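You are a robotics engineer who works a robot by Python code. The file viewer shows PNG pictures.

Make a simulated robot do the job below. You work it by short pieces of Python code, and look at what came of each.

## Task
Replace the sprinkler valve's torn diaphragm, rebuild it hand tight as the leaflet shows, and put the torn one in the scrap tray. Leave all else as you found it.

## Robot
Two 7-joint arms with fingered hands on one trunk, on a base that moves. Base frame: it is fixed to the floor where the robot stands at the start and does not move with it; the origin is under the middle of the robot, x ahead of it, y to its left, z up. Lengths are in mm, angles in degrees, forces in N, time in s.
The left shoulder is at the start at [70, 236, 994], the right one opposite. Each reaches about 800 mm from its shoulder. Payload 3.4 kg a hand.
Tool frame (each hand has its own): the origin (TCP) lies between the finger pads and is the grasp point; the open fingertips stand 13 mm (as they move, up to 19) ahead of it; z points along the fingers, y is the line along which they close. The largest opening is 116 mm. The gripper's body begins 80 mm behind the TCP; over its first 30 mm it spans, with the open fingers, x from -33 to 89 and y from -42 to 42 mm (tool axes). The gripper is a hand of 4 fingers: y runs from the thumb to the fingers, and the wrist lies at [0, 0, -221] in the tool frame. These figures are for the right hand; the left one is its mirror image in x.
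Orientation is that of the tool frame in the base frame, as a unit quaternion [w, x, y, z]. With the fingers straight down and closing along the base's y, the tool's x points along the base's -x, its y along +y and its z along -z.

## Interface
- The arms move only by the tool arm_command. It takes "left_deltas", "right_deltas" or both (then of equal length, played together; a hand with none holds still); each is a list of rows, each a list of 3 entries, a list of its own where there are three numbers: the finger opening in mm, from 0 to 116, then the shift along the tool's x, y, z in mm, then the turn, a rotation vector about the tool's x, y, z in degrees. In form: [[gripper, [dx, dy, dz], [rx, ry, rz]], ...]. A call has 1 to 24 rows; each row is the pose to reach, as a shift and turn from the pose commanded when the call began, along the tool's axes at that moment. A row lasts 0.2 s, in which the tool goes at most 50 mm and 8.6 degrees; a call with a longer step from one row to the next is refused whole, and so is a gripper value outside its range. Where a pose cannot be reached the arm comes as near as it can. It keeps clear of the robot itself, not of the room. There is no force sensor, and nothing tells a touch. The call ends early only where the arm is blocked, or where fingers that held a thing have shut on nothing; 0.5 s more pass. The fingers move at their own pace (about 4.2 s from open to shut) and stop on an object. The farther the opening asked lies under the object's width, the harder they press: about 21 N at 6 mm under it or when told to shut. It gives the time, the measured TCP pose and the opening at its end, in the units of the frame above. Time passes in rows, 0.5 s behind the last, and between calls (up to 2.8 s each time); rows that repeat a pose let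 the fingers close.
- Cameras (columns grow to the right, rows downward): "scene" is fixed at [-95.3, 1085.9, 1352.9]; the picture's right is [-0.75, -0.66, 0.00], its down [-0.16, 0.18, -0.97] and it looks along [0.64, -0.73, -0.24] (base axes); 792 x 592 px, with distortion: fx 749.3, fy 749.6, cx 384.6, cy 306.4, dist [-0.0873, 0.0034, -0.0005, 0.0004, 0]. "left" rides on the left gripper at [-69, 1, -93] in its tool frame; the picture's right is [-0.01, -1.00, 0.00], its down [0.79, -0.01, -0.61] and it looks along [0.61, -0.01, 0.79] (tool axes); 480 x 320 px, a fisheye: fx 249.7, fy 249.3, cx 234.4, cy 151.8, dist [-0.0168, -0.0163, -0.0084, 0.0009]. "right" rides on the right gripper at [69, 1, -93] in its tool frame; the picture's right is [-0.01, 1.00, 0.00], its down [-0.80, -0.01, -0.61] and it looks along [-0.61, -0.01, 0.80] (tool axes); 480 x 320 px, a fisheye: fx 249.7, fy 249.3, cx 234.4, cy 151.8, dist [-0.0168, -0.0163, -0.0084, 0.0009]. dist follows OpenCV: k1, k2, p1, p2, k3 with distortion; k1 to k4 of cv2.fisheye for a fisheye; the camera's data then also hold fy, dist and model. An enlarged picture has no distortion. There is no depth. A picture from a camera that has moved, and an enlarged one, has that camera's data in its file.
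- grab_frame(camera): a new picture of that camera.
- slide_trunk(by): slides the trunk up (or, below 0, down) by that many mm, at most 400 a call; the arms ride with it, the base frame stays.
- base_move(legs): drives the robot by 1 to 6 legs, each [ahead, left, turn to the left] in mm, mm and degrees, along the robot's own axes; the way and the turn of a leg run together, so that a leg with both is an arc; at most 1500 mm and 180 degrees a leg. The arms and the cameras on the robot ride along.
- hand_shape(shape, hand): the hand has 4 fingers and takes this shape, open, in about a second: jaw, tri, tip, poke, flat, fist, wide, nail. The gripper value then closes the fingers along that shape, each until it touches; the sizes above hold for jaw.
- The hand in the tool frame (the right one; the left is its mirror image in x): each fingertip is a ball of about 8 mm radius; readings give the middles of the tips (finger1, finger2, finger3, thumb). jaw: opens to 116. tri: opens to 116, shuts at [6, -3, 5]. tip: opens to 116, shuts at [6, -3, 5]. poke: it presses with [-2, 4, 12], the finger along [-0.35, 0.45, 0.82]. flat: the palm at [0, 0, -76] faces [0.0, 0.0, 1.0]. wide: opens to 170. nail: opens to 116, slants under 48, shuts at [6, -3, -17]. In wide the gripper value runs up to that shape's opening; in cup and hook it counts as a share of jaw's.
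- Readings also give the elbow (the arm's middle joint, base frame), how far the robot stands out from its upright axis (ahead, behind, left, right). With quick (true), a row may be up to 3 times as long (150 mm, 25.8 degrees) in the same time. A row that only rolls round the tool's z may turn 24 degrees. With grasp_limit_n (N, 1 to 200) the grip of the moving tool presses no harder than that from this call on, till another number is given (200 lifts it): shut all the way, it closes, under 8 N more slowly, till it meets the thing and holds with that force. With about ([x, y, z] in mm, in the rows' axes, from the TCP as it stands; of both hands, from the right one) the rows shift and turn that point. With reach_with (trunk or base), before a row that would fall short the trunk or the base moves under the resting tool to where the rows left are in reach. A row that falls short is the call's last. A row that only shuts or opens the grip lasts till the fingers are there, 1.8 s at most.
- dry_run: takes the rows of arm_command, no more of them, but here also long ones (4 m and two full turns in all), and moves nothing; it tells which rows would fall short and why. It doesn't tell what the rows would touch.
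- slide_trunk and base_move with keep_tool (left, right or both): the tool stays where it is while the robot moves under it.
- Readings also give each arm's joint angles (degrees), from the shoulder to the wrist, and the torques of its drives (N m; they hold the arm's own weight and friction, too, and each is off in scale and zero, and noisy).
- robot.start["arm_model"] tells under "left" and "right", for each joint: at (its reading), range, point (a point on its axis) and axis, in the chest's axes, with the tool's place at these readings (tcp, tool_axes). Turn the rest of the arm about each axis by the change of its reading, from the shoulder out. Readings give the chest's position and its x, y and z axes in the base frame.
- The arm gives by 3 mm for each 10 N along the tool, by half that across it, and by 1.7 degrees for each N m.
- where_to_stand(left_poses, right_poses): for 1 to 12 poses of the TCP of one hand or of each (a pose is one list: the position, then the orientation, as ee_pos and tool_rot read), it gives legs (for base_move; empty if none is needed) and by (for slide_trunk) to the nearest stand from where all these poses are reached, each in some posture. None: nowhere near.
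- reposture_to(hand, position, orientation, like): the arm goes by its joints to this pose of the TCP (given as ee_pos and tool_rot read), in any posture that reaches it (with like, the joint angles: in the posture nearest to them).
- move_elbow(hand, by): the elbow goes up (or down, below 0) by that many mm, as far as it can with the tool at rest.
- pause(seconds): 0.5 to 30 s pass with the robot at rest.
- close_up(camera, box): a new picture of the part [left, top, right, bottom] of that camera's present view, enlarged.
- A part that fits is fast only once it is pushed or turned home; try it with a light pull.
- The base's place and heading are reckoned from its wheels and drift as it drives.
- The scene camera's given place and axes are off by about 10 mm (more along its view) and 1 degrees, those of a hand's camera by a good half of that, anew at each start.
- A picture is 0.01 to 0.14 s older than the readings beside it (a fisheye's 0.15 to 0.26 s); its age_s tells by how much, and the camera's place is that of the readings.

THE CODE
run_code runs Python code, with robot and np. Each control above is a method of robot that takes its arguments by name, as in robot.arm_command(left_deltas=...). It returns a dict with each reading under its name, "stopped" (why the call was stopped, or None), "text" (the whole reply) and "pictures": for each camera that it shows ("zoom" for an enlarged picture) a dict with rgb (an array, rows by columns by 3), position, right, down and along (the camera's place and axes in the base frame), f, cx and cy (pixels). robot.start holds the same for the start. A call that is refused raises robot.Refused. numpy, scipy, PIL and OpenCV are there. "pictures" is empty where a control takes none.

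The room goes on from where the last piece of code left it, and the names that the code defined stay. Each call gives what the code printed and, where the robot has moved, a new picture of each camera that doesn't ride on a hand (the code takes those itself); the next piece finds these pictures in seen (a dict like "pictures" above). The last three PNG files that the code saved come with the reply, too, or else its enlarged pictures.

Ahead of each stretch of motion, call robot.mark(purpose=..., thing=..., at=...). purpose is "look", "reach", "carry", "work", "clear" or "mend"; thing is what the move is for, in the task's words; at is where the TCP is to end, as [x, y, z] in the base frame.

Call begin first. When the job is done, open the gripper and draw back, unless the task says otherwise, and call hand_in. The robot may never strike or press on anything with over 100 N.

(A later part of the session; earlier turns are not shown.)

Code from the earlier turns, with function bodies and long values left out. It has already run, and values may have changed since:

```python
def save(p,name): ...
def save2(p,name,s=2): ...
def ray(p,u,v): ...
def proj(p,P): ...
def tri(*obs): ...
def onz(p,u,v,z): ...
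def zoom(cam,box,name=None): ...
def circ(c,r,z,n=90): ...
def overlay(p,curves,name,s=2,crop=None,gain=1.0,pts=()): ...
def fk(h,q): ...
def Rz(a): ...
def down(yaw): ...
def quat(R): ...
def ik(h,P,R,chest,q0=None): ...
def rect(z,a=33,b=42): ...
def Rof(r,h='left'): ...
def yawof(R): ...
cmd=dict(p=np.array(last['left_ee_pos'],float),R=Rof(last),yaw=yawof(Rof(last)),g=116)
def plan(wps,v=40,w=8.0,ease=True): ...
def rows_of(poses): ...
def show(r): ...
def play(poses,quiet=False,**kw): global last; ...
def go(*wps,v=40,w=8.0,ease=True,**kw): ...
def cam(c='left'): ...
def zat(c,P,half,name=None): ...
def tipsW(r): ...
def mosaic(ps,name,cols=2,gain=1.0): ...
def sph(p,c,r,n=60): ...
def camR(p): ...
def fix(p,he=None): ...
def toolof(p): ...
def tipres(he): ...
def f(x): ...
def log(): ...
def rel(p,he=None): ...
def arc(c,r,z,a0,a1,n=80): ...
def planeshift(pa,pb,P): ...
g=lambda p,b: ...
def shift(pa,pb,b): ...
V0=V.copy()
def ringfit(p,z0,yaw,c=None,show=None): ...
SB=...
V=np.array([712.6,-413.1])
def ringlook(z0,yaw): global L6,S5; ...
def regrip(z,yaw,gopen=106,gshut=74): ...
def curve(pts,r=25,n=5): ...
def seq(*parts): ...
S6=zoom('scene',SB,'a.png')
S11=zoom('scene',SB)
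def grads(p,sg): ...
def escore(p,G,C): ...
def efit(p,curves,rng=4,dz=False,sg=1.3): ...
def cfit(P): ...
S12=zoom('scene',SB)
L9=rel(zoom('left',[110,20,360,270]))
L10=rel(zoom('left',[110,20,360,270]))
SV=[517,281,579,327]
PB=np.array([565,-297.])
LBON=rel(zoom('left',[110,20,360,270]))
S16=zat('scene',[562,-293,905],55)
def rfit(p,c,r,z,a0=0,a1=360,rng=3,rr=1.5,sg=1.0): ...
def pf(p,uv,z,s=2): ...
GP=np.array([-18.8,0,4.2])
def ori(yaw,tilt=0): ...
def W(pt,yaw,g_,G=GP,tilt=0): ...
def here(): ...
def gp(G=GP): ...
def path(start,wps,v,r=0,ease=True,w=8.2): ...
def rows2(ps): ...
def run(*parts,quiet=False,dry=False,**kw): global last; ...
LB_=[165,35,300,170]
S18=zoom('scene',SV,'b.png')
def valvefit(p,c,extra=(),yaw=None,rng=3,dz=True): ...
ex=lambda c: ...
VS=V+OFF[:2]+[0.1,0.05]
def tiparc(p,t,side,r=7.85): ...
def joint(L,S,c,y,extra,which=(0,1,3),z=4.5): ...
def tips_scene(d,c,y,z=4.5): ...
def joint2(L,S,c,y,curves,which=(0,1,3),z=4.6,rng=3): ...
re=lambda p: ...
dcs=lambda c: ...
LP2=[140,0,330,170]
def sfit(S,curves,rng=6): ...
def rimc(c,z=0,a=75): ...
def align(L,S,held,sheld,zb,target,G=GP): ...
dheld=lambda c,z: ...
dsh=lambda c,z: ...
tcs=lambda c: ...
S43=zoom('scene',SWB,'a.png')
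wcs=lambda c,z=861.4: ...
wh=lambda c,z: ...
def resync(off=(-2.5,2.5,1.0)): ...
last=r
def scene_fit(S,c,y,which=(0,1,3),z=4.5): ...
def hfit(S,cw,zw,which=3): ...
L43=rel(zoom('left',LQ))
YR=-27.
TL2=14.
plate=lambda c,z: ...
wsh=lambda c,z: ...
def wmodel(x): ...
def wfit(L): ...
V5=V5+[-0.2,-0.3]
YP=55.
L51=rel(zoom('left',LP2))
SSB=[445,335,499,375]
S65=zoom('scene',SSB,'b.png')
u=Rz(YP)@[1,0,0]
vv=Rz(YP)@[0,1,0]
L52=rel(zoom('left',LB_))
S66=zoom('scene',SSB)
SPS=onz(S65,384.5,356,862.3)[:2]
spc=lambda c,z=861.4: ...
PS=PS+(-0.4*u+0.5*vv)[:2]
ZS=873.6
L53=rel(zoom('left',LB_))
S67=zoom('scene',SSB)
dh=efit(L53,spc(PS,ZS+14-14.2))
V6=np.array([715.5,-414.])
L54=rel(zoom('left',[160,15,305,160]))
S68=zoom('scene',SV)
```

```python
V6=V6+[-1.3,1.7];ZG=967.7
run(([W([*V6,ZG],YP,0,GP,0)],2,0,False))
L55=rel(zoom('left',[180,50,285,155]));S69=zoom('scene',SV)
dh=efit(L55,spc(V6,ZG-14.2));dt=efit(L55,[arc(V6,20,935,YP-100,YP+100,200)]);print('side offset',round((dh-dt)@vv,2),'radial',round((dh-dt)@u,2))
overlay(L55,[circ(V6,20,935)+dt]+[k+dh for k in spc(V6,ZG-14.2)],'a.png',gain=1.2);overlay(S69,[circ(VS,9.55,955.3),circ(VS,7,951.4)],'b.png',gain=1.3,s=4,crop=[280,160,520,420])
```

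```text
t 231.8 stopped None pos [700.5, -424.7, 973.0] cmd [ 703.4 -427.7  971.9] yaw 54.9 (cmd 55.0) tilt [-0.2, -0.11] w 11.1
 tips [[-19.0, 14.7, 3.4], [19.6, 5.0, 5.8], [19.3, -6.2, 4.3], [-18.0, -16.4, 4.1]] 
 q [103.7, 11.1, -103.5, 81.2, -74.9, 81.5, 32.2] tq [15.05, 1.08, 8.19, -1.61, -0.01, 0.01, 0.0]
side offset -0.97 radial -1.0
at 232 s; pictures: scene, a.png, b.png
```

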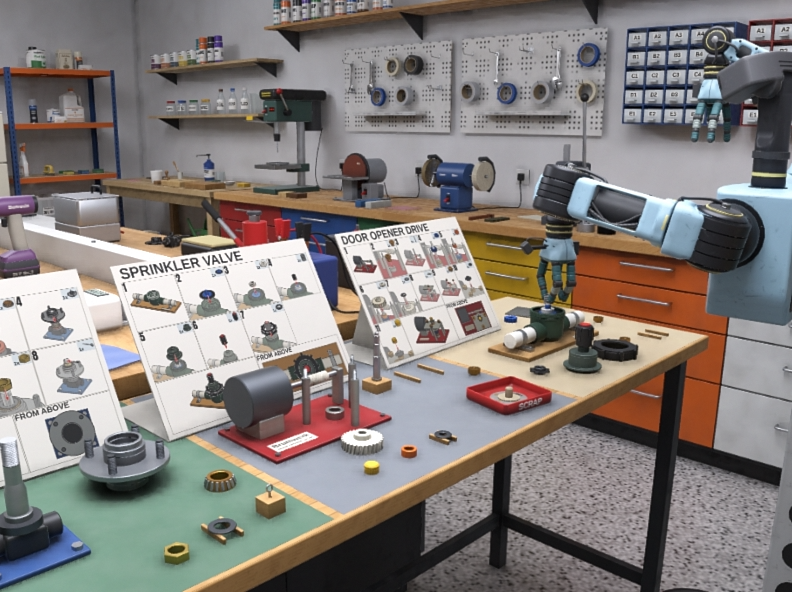

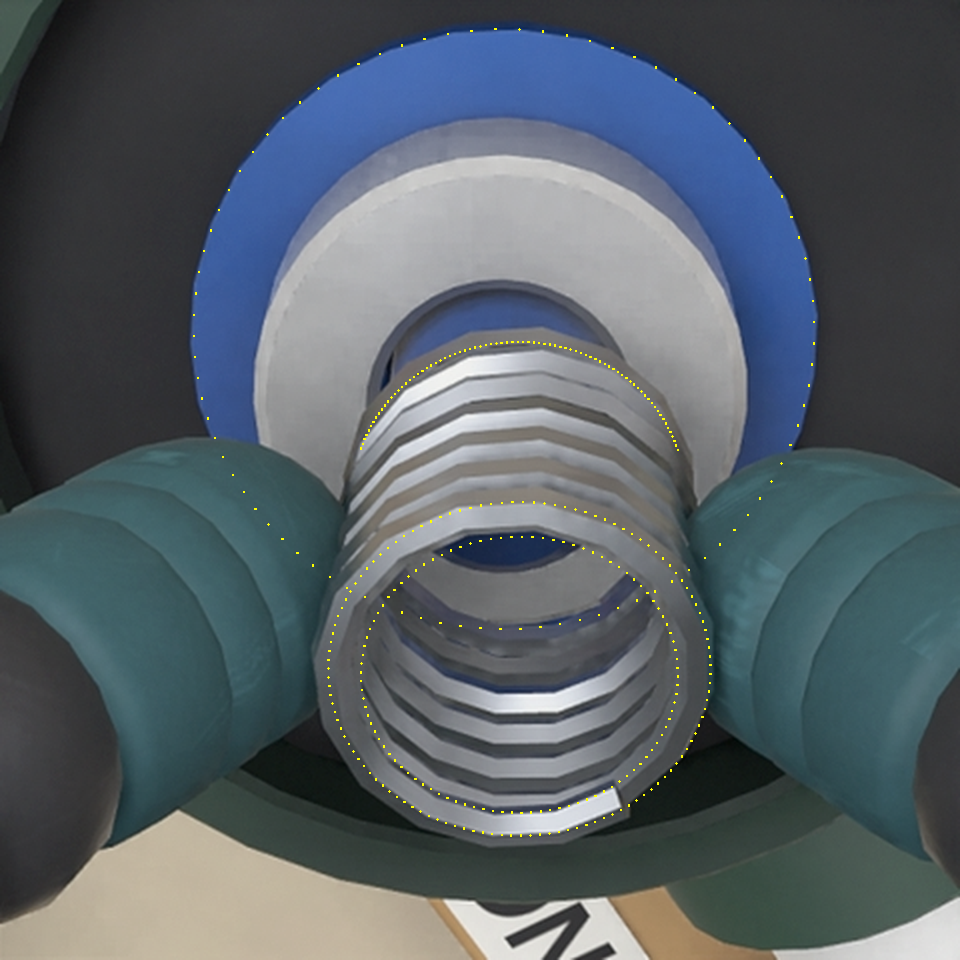

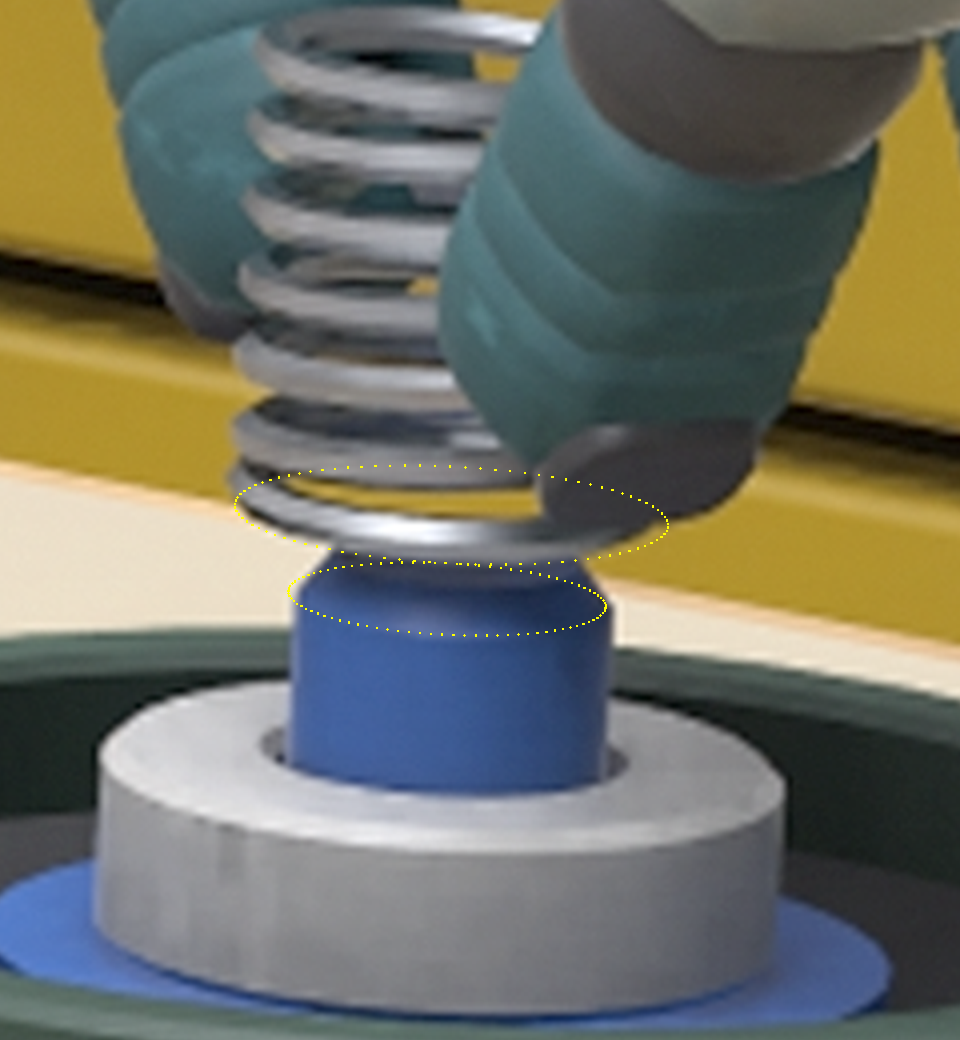

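```python
V6=V6+[-0.7,0.3]
run(([W([*V6,ZG-1],YP,0,GP,0)],2,0,False),([W([*V6,ZG-7],YP,0,GP,0)],1.5,0,False))
L56=rel(zoom('left',[180,50,285,155]));S70=zoom('scene',SV)
dh=efit(L56,spc(V6,ZG-7-14.2));dt=efit(L56,[arc(V6,20,935,YP-80,YP+80,200)]);print(dh.round(2).tolist(),'side offset',round((dh-dt)@vv,2),'radial',round((dh-dt)@u,2))
mosaic([L55,L56],'a.png');mosaic([S69,S70],'b.png',gain=1.3)
```

```text
t 233.5 stopped None pos [700.2, -424.0, 965.6] cmd [ 702.7 -427.4  964.9] yaw 54.9 (cmd 55.0) tilt [-0.2, -0.11] w 11.1
 tips [[-19.0, 14.7, 3.4], [19.6, 5.0, 5.8], [19.3, -6.2, 4.3], [-18.8, -16.3, 4.4]] 
 q [103.2, 11.4, -103.9, 81.8, -75.4, 80.8, 32.5] tq [14.82, 1.28, 8.16, -1.63, 0.0, 0.1, 0.0]
[0.46, -0.4, 0.0] side offset 0.27 radial 0.02
at 233 s; pictures: scene, a.png, b.png
```

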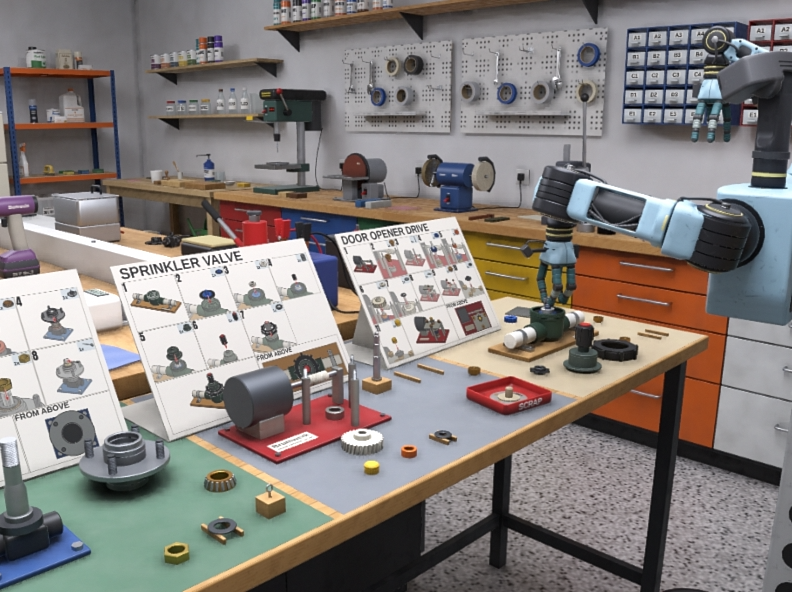

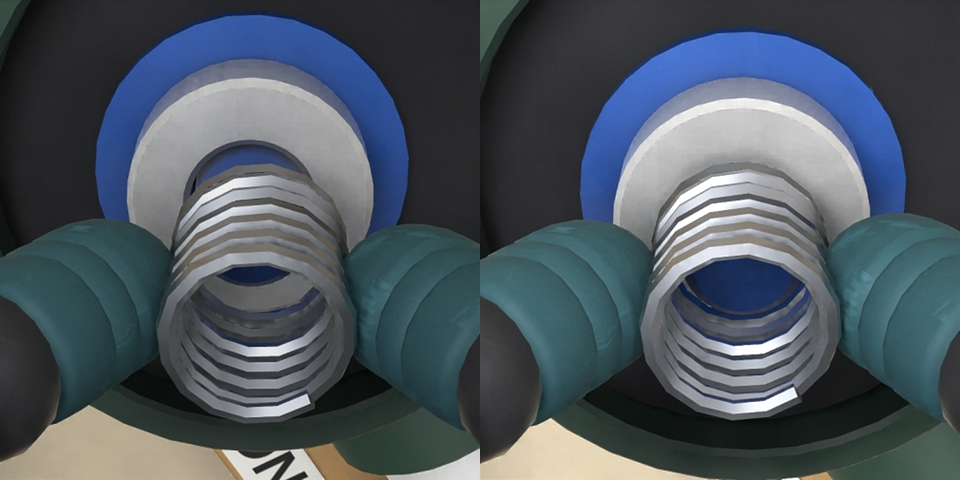

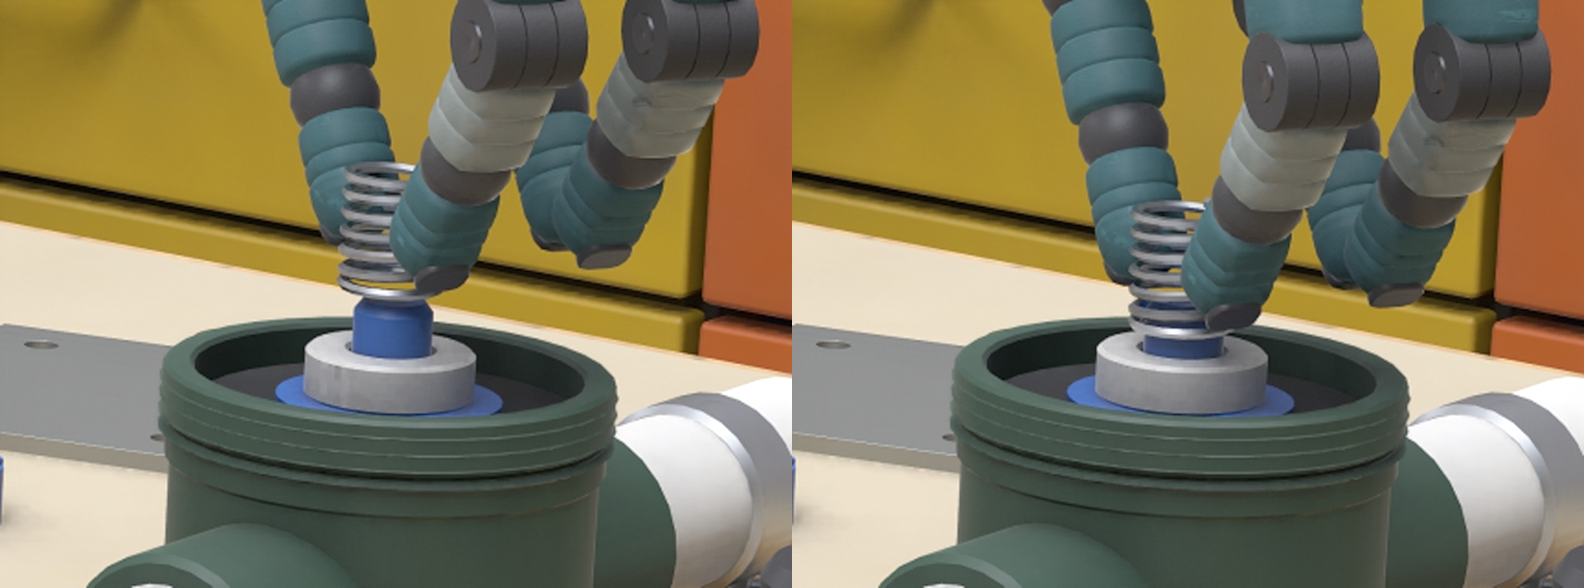

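```python
run(([W([*V6+[-.1,-.2],ZG-10.6],YP,0,GP,0)],1.8,0,False),quiet=True)
robot.mark(purpose='clear',thing='valve spring',at=[*V6,1000])
run(([W([*V6+[-.1,-.2],ZG-10.6],YP,32,GP,0)],2),quiet=True)
S71=zoom('scene',SV)
PB2=np.array([567.,-298.]);YB=40.7;GB=np.zeros(3)
robot.mark(purpose='reach',thing='sprinkler valve bonnet',at=[*PB2,889])
run(([W([*V6,975],YP,32,GP,0)],10,0,False),([W([*V6,1005],YP,68,GP,0),W([*PB2,1010],YB,68,GB),W([*PB2,893],YB,68,GB)],22,24))
L57=rel(zoom('left',[110,20,360,270]));S72=zat('scene',[562,-293,905],55)
bc=lambda c,z:[arc(c,39.0,z+10,cmd['yaw']-100,cmd['yaw']+100,200),arc(c,29.1,z+10,cmd['yaw']-50,cmd['yaw']+50)]
print(efit(re(LBON),bc(PB,860.3),rng=4).round(2).tolist(),efit(re(LBON),bc(PB,860.3),rng=4,dz=True).round(2).tolist())
d=efit(L57,bc(PB2,860.3),rng=4,dz=True);print(d.round(2).tolist());overlay(L57,[k+d for k in bc(PB2,860.3)],'a.png',gain=1.3);mosaic([S18,S71,S16,S72],'b.png',gain=1.3)
```

```text
t 240.0 stopped None pos [564.5, -295.1, 893.5] cmd [ 567. -298.  893.] yaw 40.9 (cmd 40.7) tilt [-0.04, 0.11] w 67.9
 tips [[-18.9, 42.2, 4.8], [19.0, 40.6, 4.9], [19.4, -41.7, 5.0], [-17.5, -42.2, 3.5]] 
 q [101.6, 44.2, -113.2, 129.3, -93.2, 73.2, 34.7] tq [10.21, -0.16, 7.15, -0.49, -0.09, -0.16, 0.02]
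[0.13, 0.05, 0.0] [0.45, 0.34, 2.09]
[2.06, 0.72, 0.1]
at 240 s; pictures: scene, a.png, b.png
```

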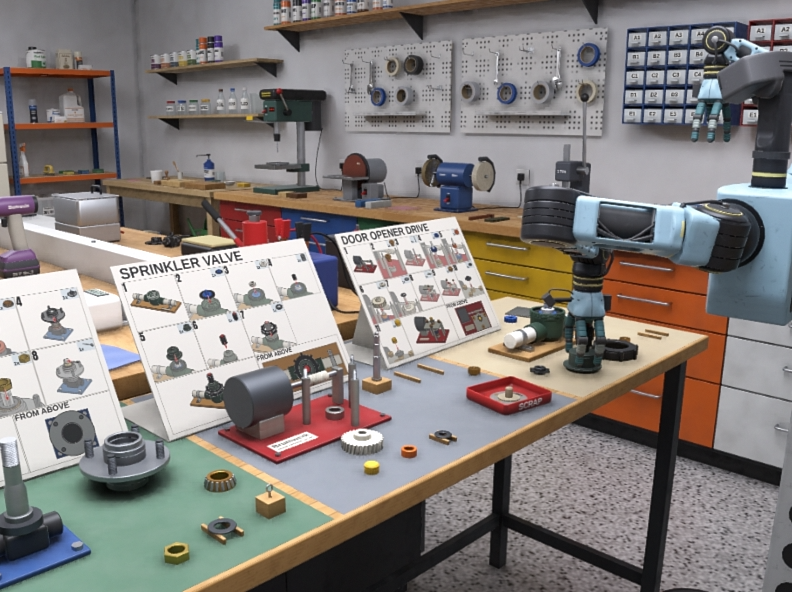

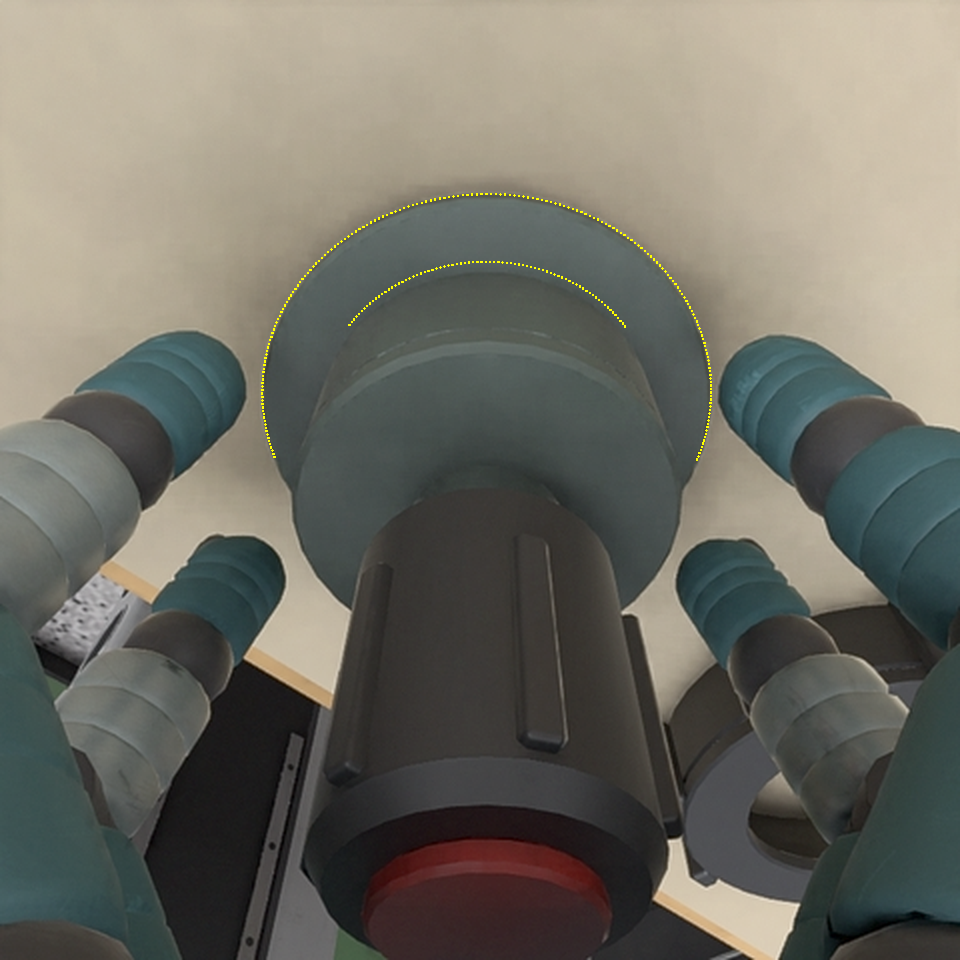

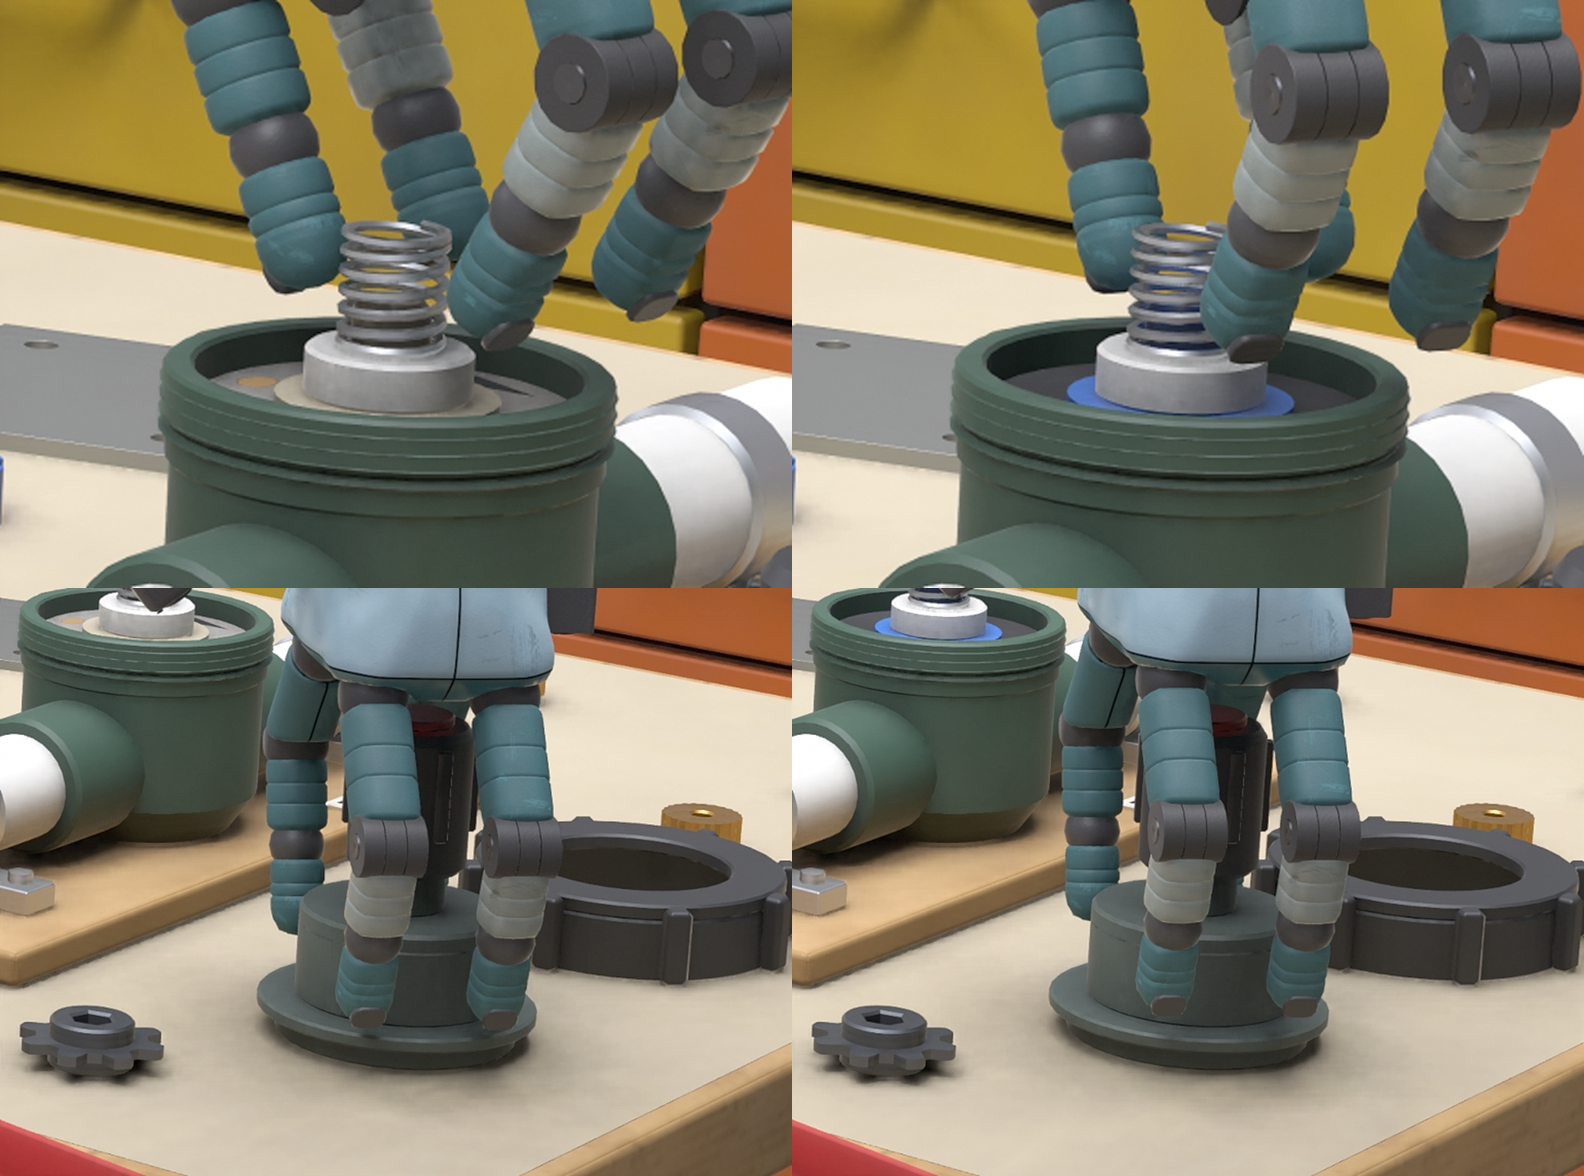

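```python
L40=rel(zoom('left',[110,20,360,270]));S40=zoom('scene',[330,240,660,500])
mosaic([S40,L40],'a.png',gain=1.3)
save(cam('left'),'b.png')
show(last)
print(V,V0,VS,V6,PB2,YB)
mosaic([L9,L10],'c.png',gain=1.3)
for p in (L9,L10): print(p['position'],p['along'])
```

```text
t 240.0 stopped None pos [564.5, -295.1, 893.5] cmd [ 567. -298.  893.] yaw 40.9 (cmd 40.7) tilt [-0.04, 0.11] w 67.9
 tips [[-18.9, 42.2, 4.8], [19.0, 40.6, 4.9], [19.4, -41.7, 5.0], [-17.5, -42.2, 3.5]] 
 q [101.6, 44.2, -113.2, 129.3, -93.2, 73.2, 34.7] tq [10.21, -0.16, 7.15, -0.49, -0.09, -0.16, 0.02]
[ 712.6 -413.1] [ 712.4 -412.6] [ 709.7 -408.8] [ 713.5 -412. ] [ 567. -298.] 40.7
[ 768.1 -364.9 1055.5] [-0.5 -0.4 -0.8]
[ 768.1 -364.9 1073. ] [-0.5 -0.4 -0.8]
at 240 s; pictures: a.png, b.png, c.png
```

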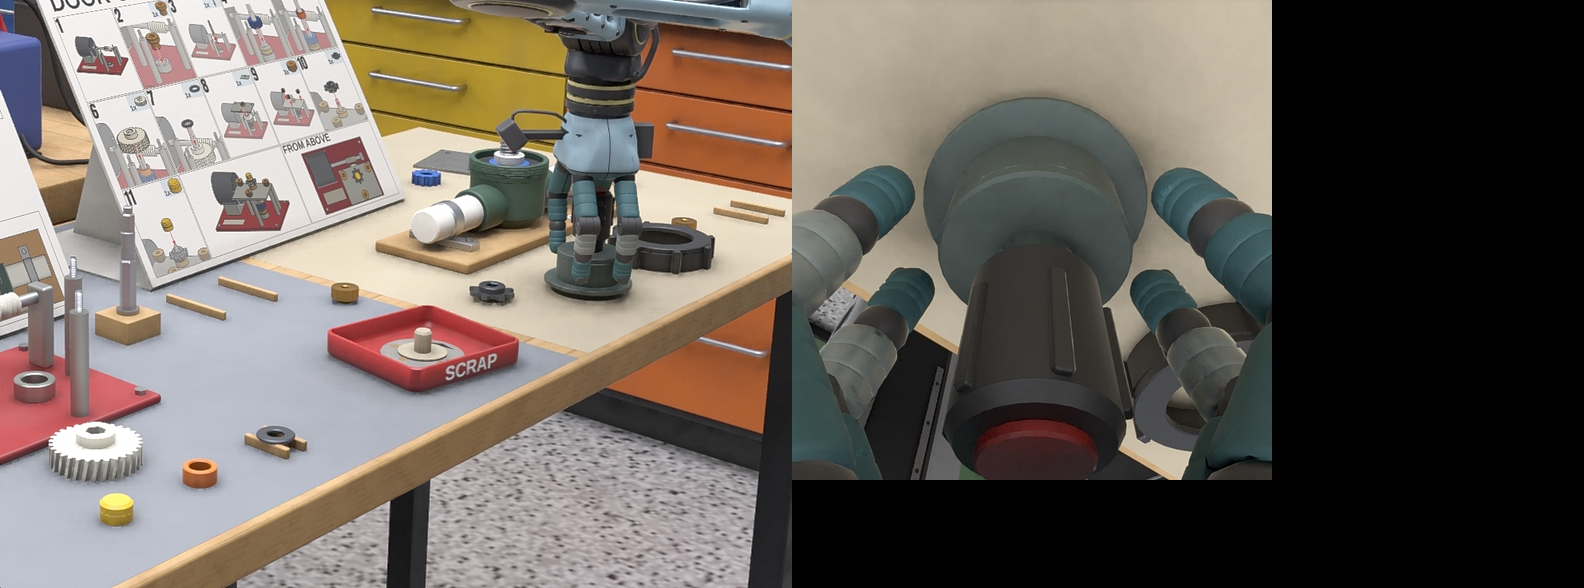

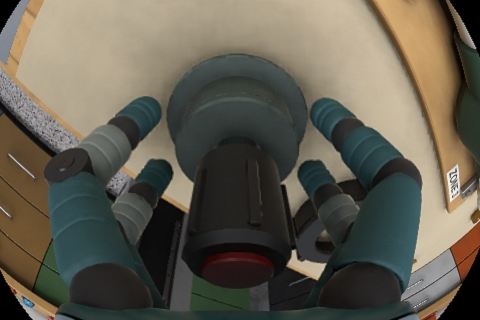

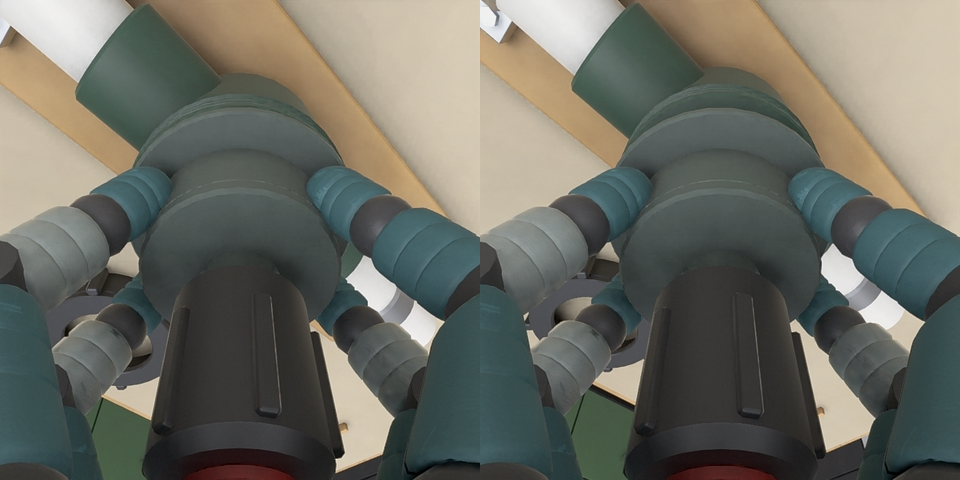

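```python
robot.mark(purpose='reach',thing='bonnet',at=[568.8,-297.4,889])
run(([W([568.8,-297.4,889],YB,62,G=GB)],5),quiet=True,grasp_limit_n=200)
r=play([(cmd['p'],YB,38)],grasp_limit_n=200)
L41=rel(zoom('left',[110,20,360,270]))
d=efit(L41,bc(cmd['p'][:2],860.5),rng=4);print(d)
overlay(L41,[k+d for k in bc(cmd['p'][:2],860.5)],'a.png',gain=1.4)
save(cam('scene'),'b.png')
```

```text
t 242.4 stopped None pos [565.5, -293.6, 889.1] cmd [ 568.8 -297.4  889. ] yaw 40.9 (cmd 40.7) tilt [-0.04, 0.11] w 41.0
 tips [[-18.9, 25.5, 4.3], [19.7, 27.6, 5.1], [19.6, -29.0, 5.1], [-18.8, -27.6, 4.1]] 
 q [101.1, 44.3, -113.6, 128.9, -93.8, 72.9, 34.4] tq [11.59, -1.44, 7.86, -0.52, -0.08, -0.07, 0.02]
[ 0.5 -0.2  0. ]
at 242 s; pictures: scene, a.png, b.png
```

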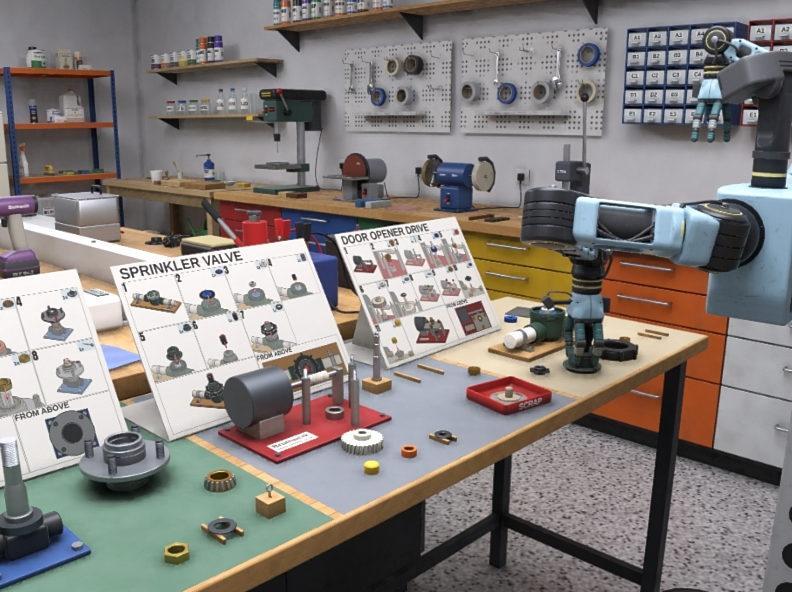

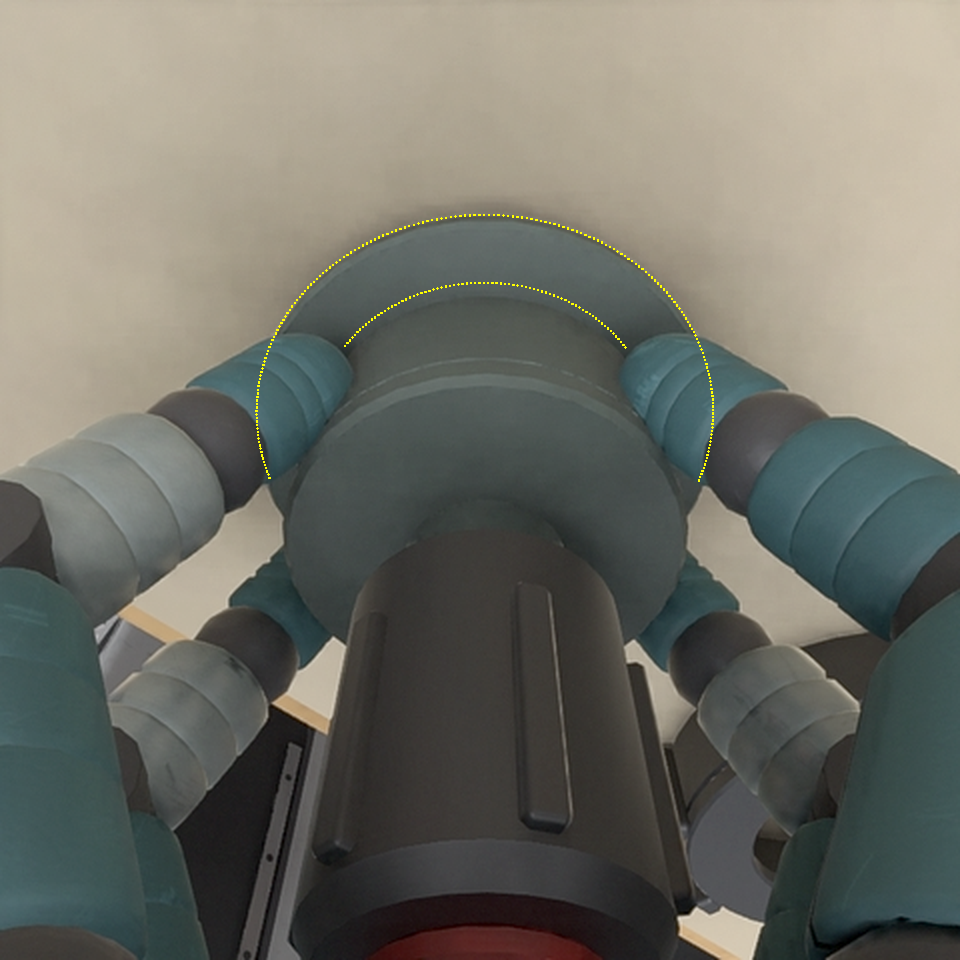

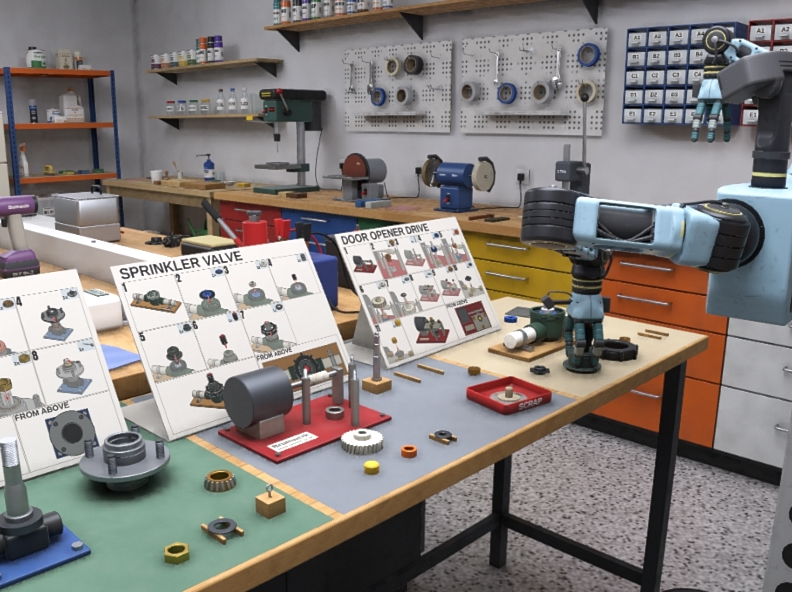

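```python
zoom('scene',[110,235,355,420],'a.png')
zoom('scene',[135,300,305,390],'b.png')
zoom('scene',[115,250,325,330],'c.png')
```

```text
at 242 s; pictures: a.png, b.png, c.png
```

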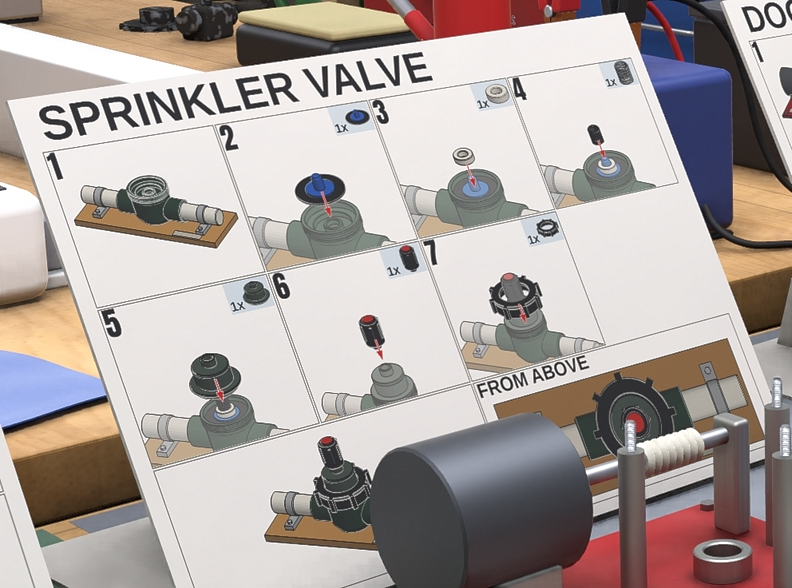

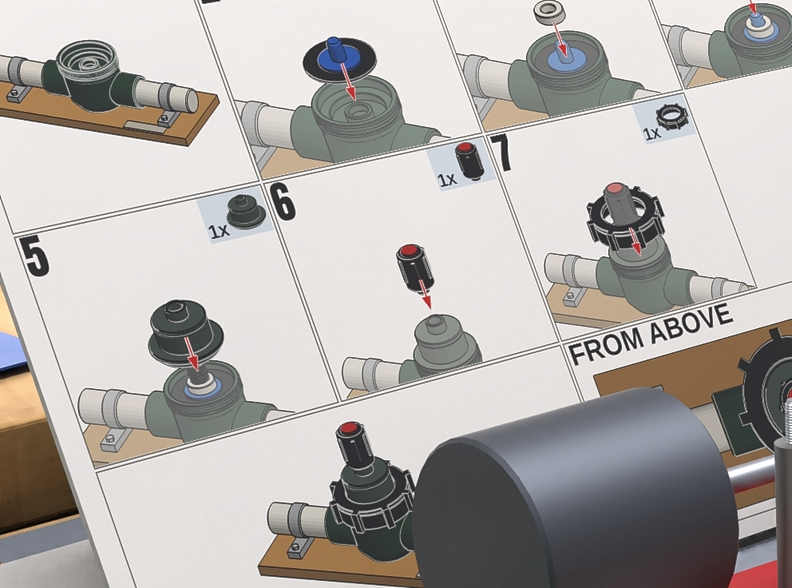

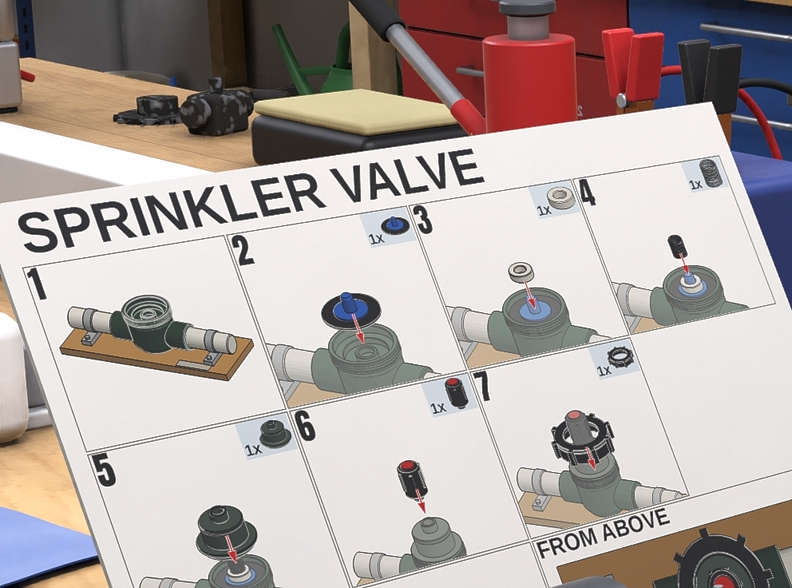

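```python
V7=np.array([713.5,-412.3])
robot.mark(purpose='carry',thing='bonnet',at=[713.5,-412.3,962.5])
p0=cmd['p'].copy()
run(([W([p0[0],p0[1],1022],YB,38,G=GB),W([*V7,1022],YB,38,G=GB),W([*V7,1000],YB,38,G=GB)],26,40))
L42=rel(zoom('left',[110,20,360,270]));S42=zoom('scene',SB)
mosaic([S42,L42],'a.png',gain=1.3)
print(shift(L41,L42,[170,130,320,400]))
```

```text
t 245.8 stopped None pos [710.9, -408.8, 1000.8] cmd [ 713.5 -412.3 1000. ] yaw 40.9 (cmd 40.7) tilt [-0.04, 0.11] w 41.6
 tips [[-18.9, 25.5, 4.3], [19.7, 27.6, 5.1], [19.6, -29.0, 5.1], [-18.8, -27.6, 4.1]] 
 q [104.7, 13.5, -100.4, 80.2, -74.8, 85.8, 15.7] tq [15.49, 1.63, 8.53, -1.42, -0.09, -0.16, 0.02]
(-0.5, 0.0, 0.96)
at 246 s; pictures: scene, a.png
```

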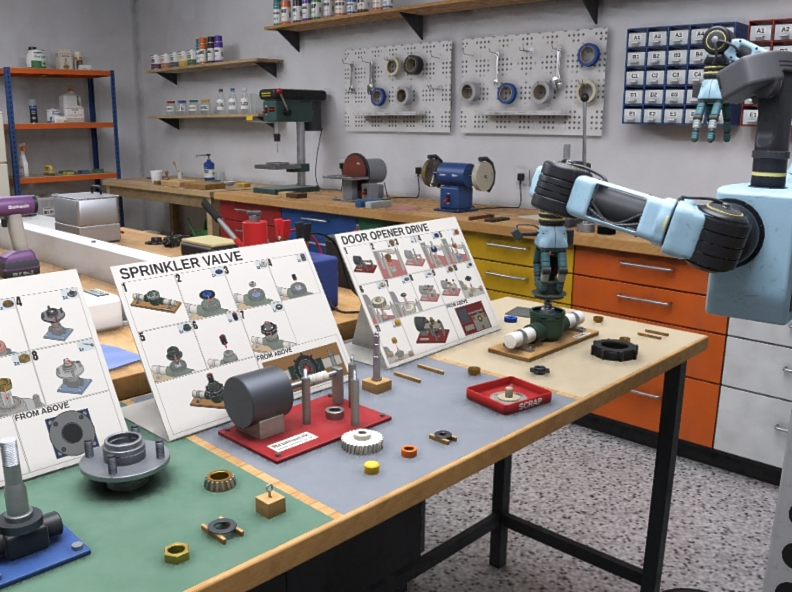

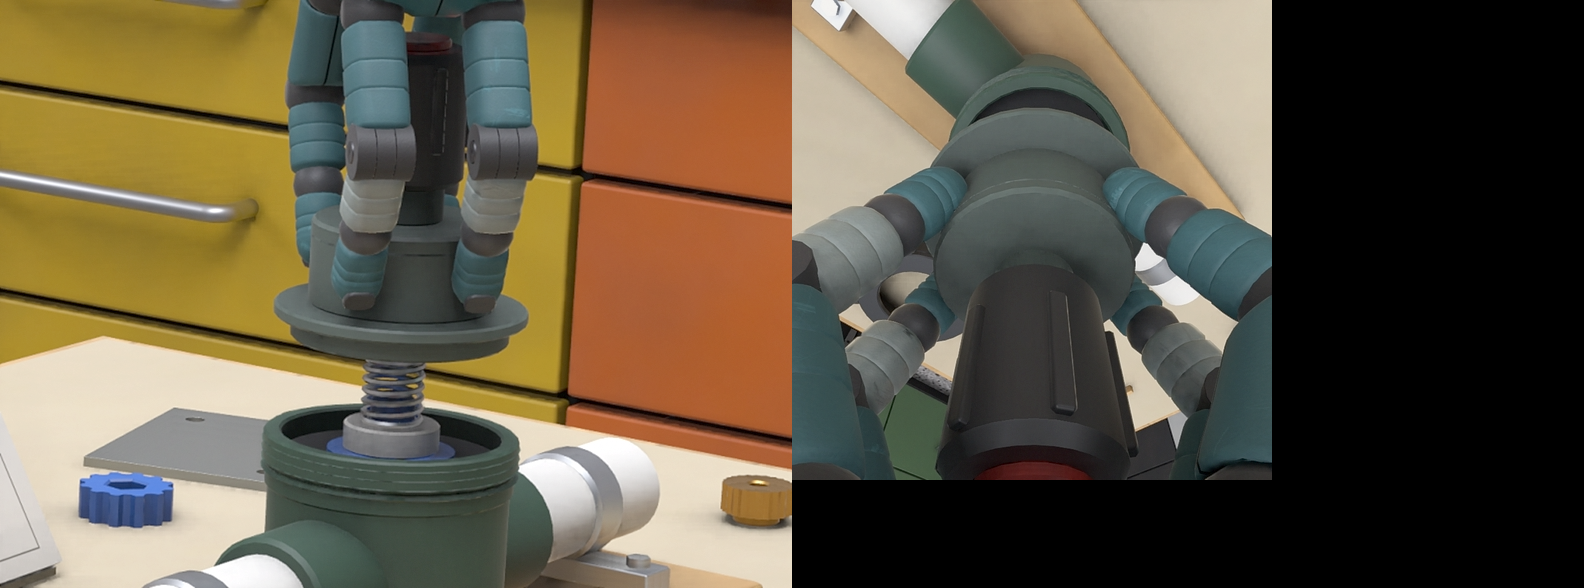

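```python
def bfl(c,z): return [arc(c,39.0,z+10,cmd['yaw']-48,cmd['yaw']+48,120)]
def sb(c,z):
    a0=np.degrees(np.arctan2(S42['position'][1]-c[1],S42['position'][0]-c[0]))
    return [arc(c,39.5,z+10,a0-125,a0+125,200),arc(c,39.5,z+6,a0-90,a0+90,160),arc(c,34,z+.5,a0-85,a0+85,140)]
def srim(c):
    a0=np.degrees(np.arctan2(S42['position'][1]-c[1],S42['position'][0]-c[0]))
    return [arc(c,34.95,940.7,a0-130,a0+130,200),arc(c,39.7,939.8,a0+90,a0+150,60),arc(c,39.7,939.8,a0-150,a0-90,60)]
zb=cmd['p'][2]-28.5
x,a,b,sc=sfit(S42,sb(VS,zb+.4));x2,_,_,sc2=sfit(S42,srim(VS),rng=3);print('bonnet',x.round(2).tolist(),'rim',x2.round(2).tolist(),a,b)
overlay(S42,sc+sc2,'b.png',s=2,gain=1.4,crop=[220,180,580,520])
c=cmd['p'][:2]
dh=efit(L42,bfl(c,zb),rng=3);dt=efit(L42,rimc(c,0,60)[:1],rng=4);print(dh.round(2).tolist(),dt.round(2).tolist(),(dh-dt).round(2).tolist(),((dh-dt)[:2]@a[:2]))
overlay(L42,[k+dh for k in bfl(c,zb)]+[k+dt for k in rimc(c,0,60)],'a.png',gain=1.6,s=3,crop=[100,20,390,300])
for nm,S in (('S6',S6),('S11',S11),('S12',S12)):
    print(nm,sfit(S,sb(VS,934.4)[:1],rng=4)[0].round(2).tolist())
mosaic([S11,S12],'c.png',gain=1.3)
```

```text
bonnet [1.09, -0.82] rim [-0.02, -0.1] [-0.9 -0.5  0. ] [-0.1  0.2 -1. ]
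[0.51, -0.3, 0.0] [1.39, -1.74, 0.0] [-0.88, 1.45, 0.0] 0.0882109588351513
S6 [0.46, -0.51]
S11 [0.14, 0.54]
S12 [0.22, -0.65]
at 246 s; pictures: b.png, a.png, c.png
```

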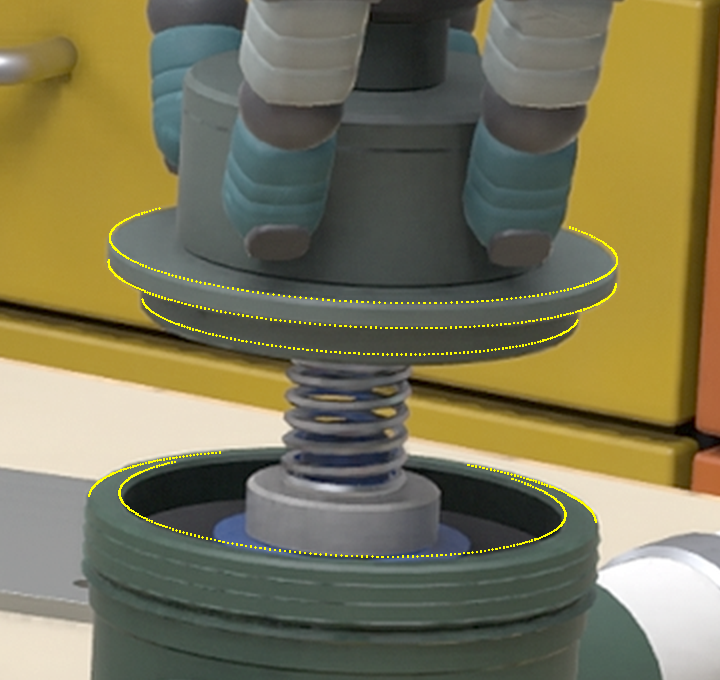

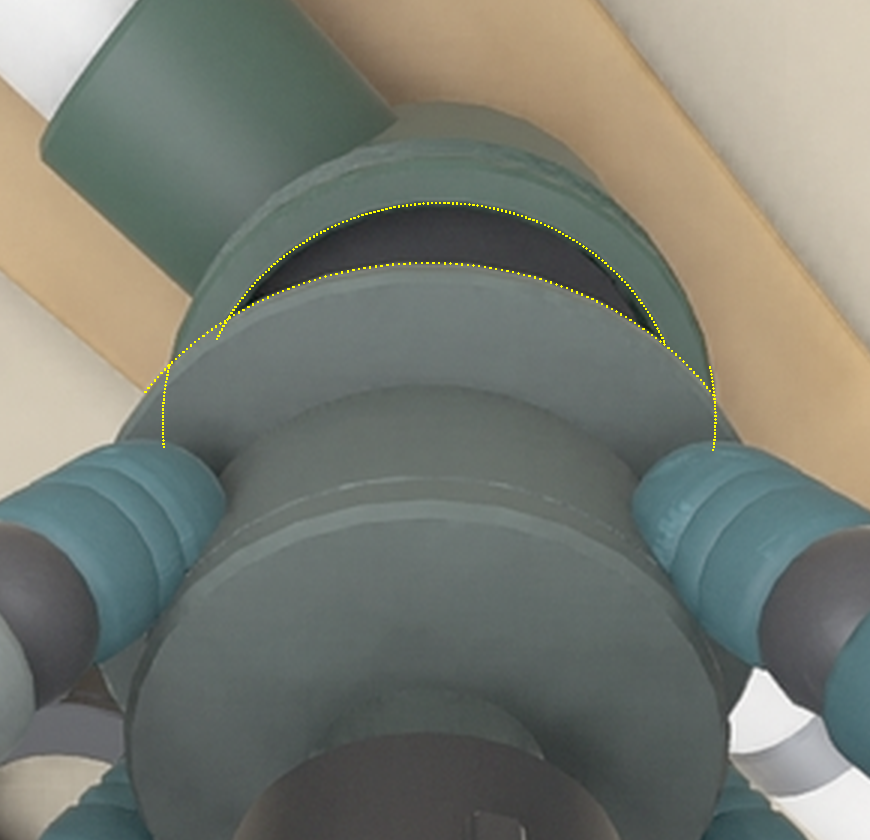

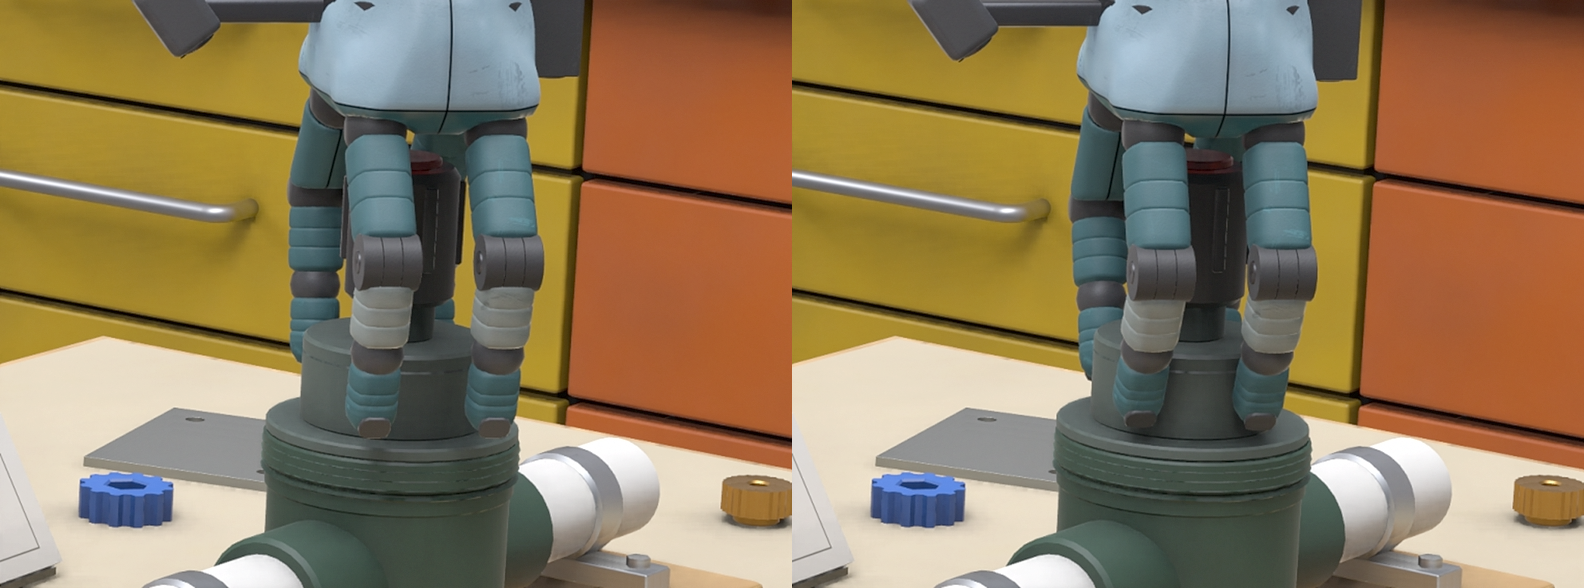

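```python
V7=np.array([714.8,-413.5])
run(([W([*V7,994],YB,38,G=GB),W([*V7,971],YB,38,G=GB)],7,2))
def bmeas():
    global L43,S43
    L43=rel(zoom('left',[110,20,360,270]));S43=zoom('scene',SB)
    zb=cmd['p'][2]-28.5
    x,a,b,sc=sfit(S43,sb(VS,zb+.4)[:2],rng=3);print('scene bonnet right/down',x.round(2).tolist())
    overlay(S43,sc,'b.png',s=2,gain=1.4,crop=[220,220,580,540])
    print('in hand',shift(L41,L43,[170,130,320,400]))
    mosaic([zoom('scene',SV),L43],'a.png',gain=1.5)
bmeas()
```

```text
t 247.4 stopped None pos [711.9, -410.3, 971.5] cmd [ 714.8 -413.5  971. ] yaw 40.9 (cmd 40.7) tilt [-0.04, 0.11] w 41.6
 tips [[-18.9, 25.5, 4.3], [19.7, 27.6, 5.1], [19.6, -29.0, 5.1], [-18.8, -27.6, 4.1]] 
 q [103.0, 13.0, -103.2, 80.6, -75.9, 82.2, 16.1] tq [15.53, 1.23, 8.44, -1.39, -0.1, -0.17, 0.02]
scene bonnet right/down [1.36, -1.28]
in hand (-0.5, 0.0, 0.96)
at 247 s; pictures: scene, b.png, a.png
```

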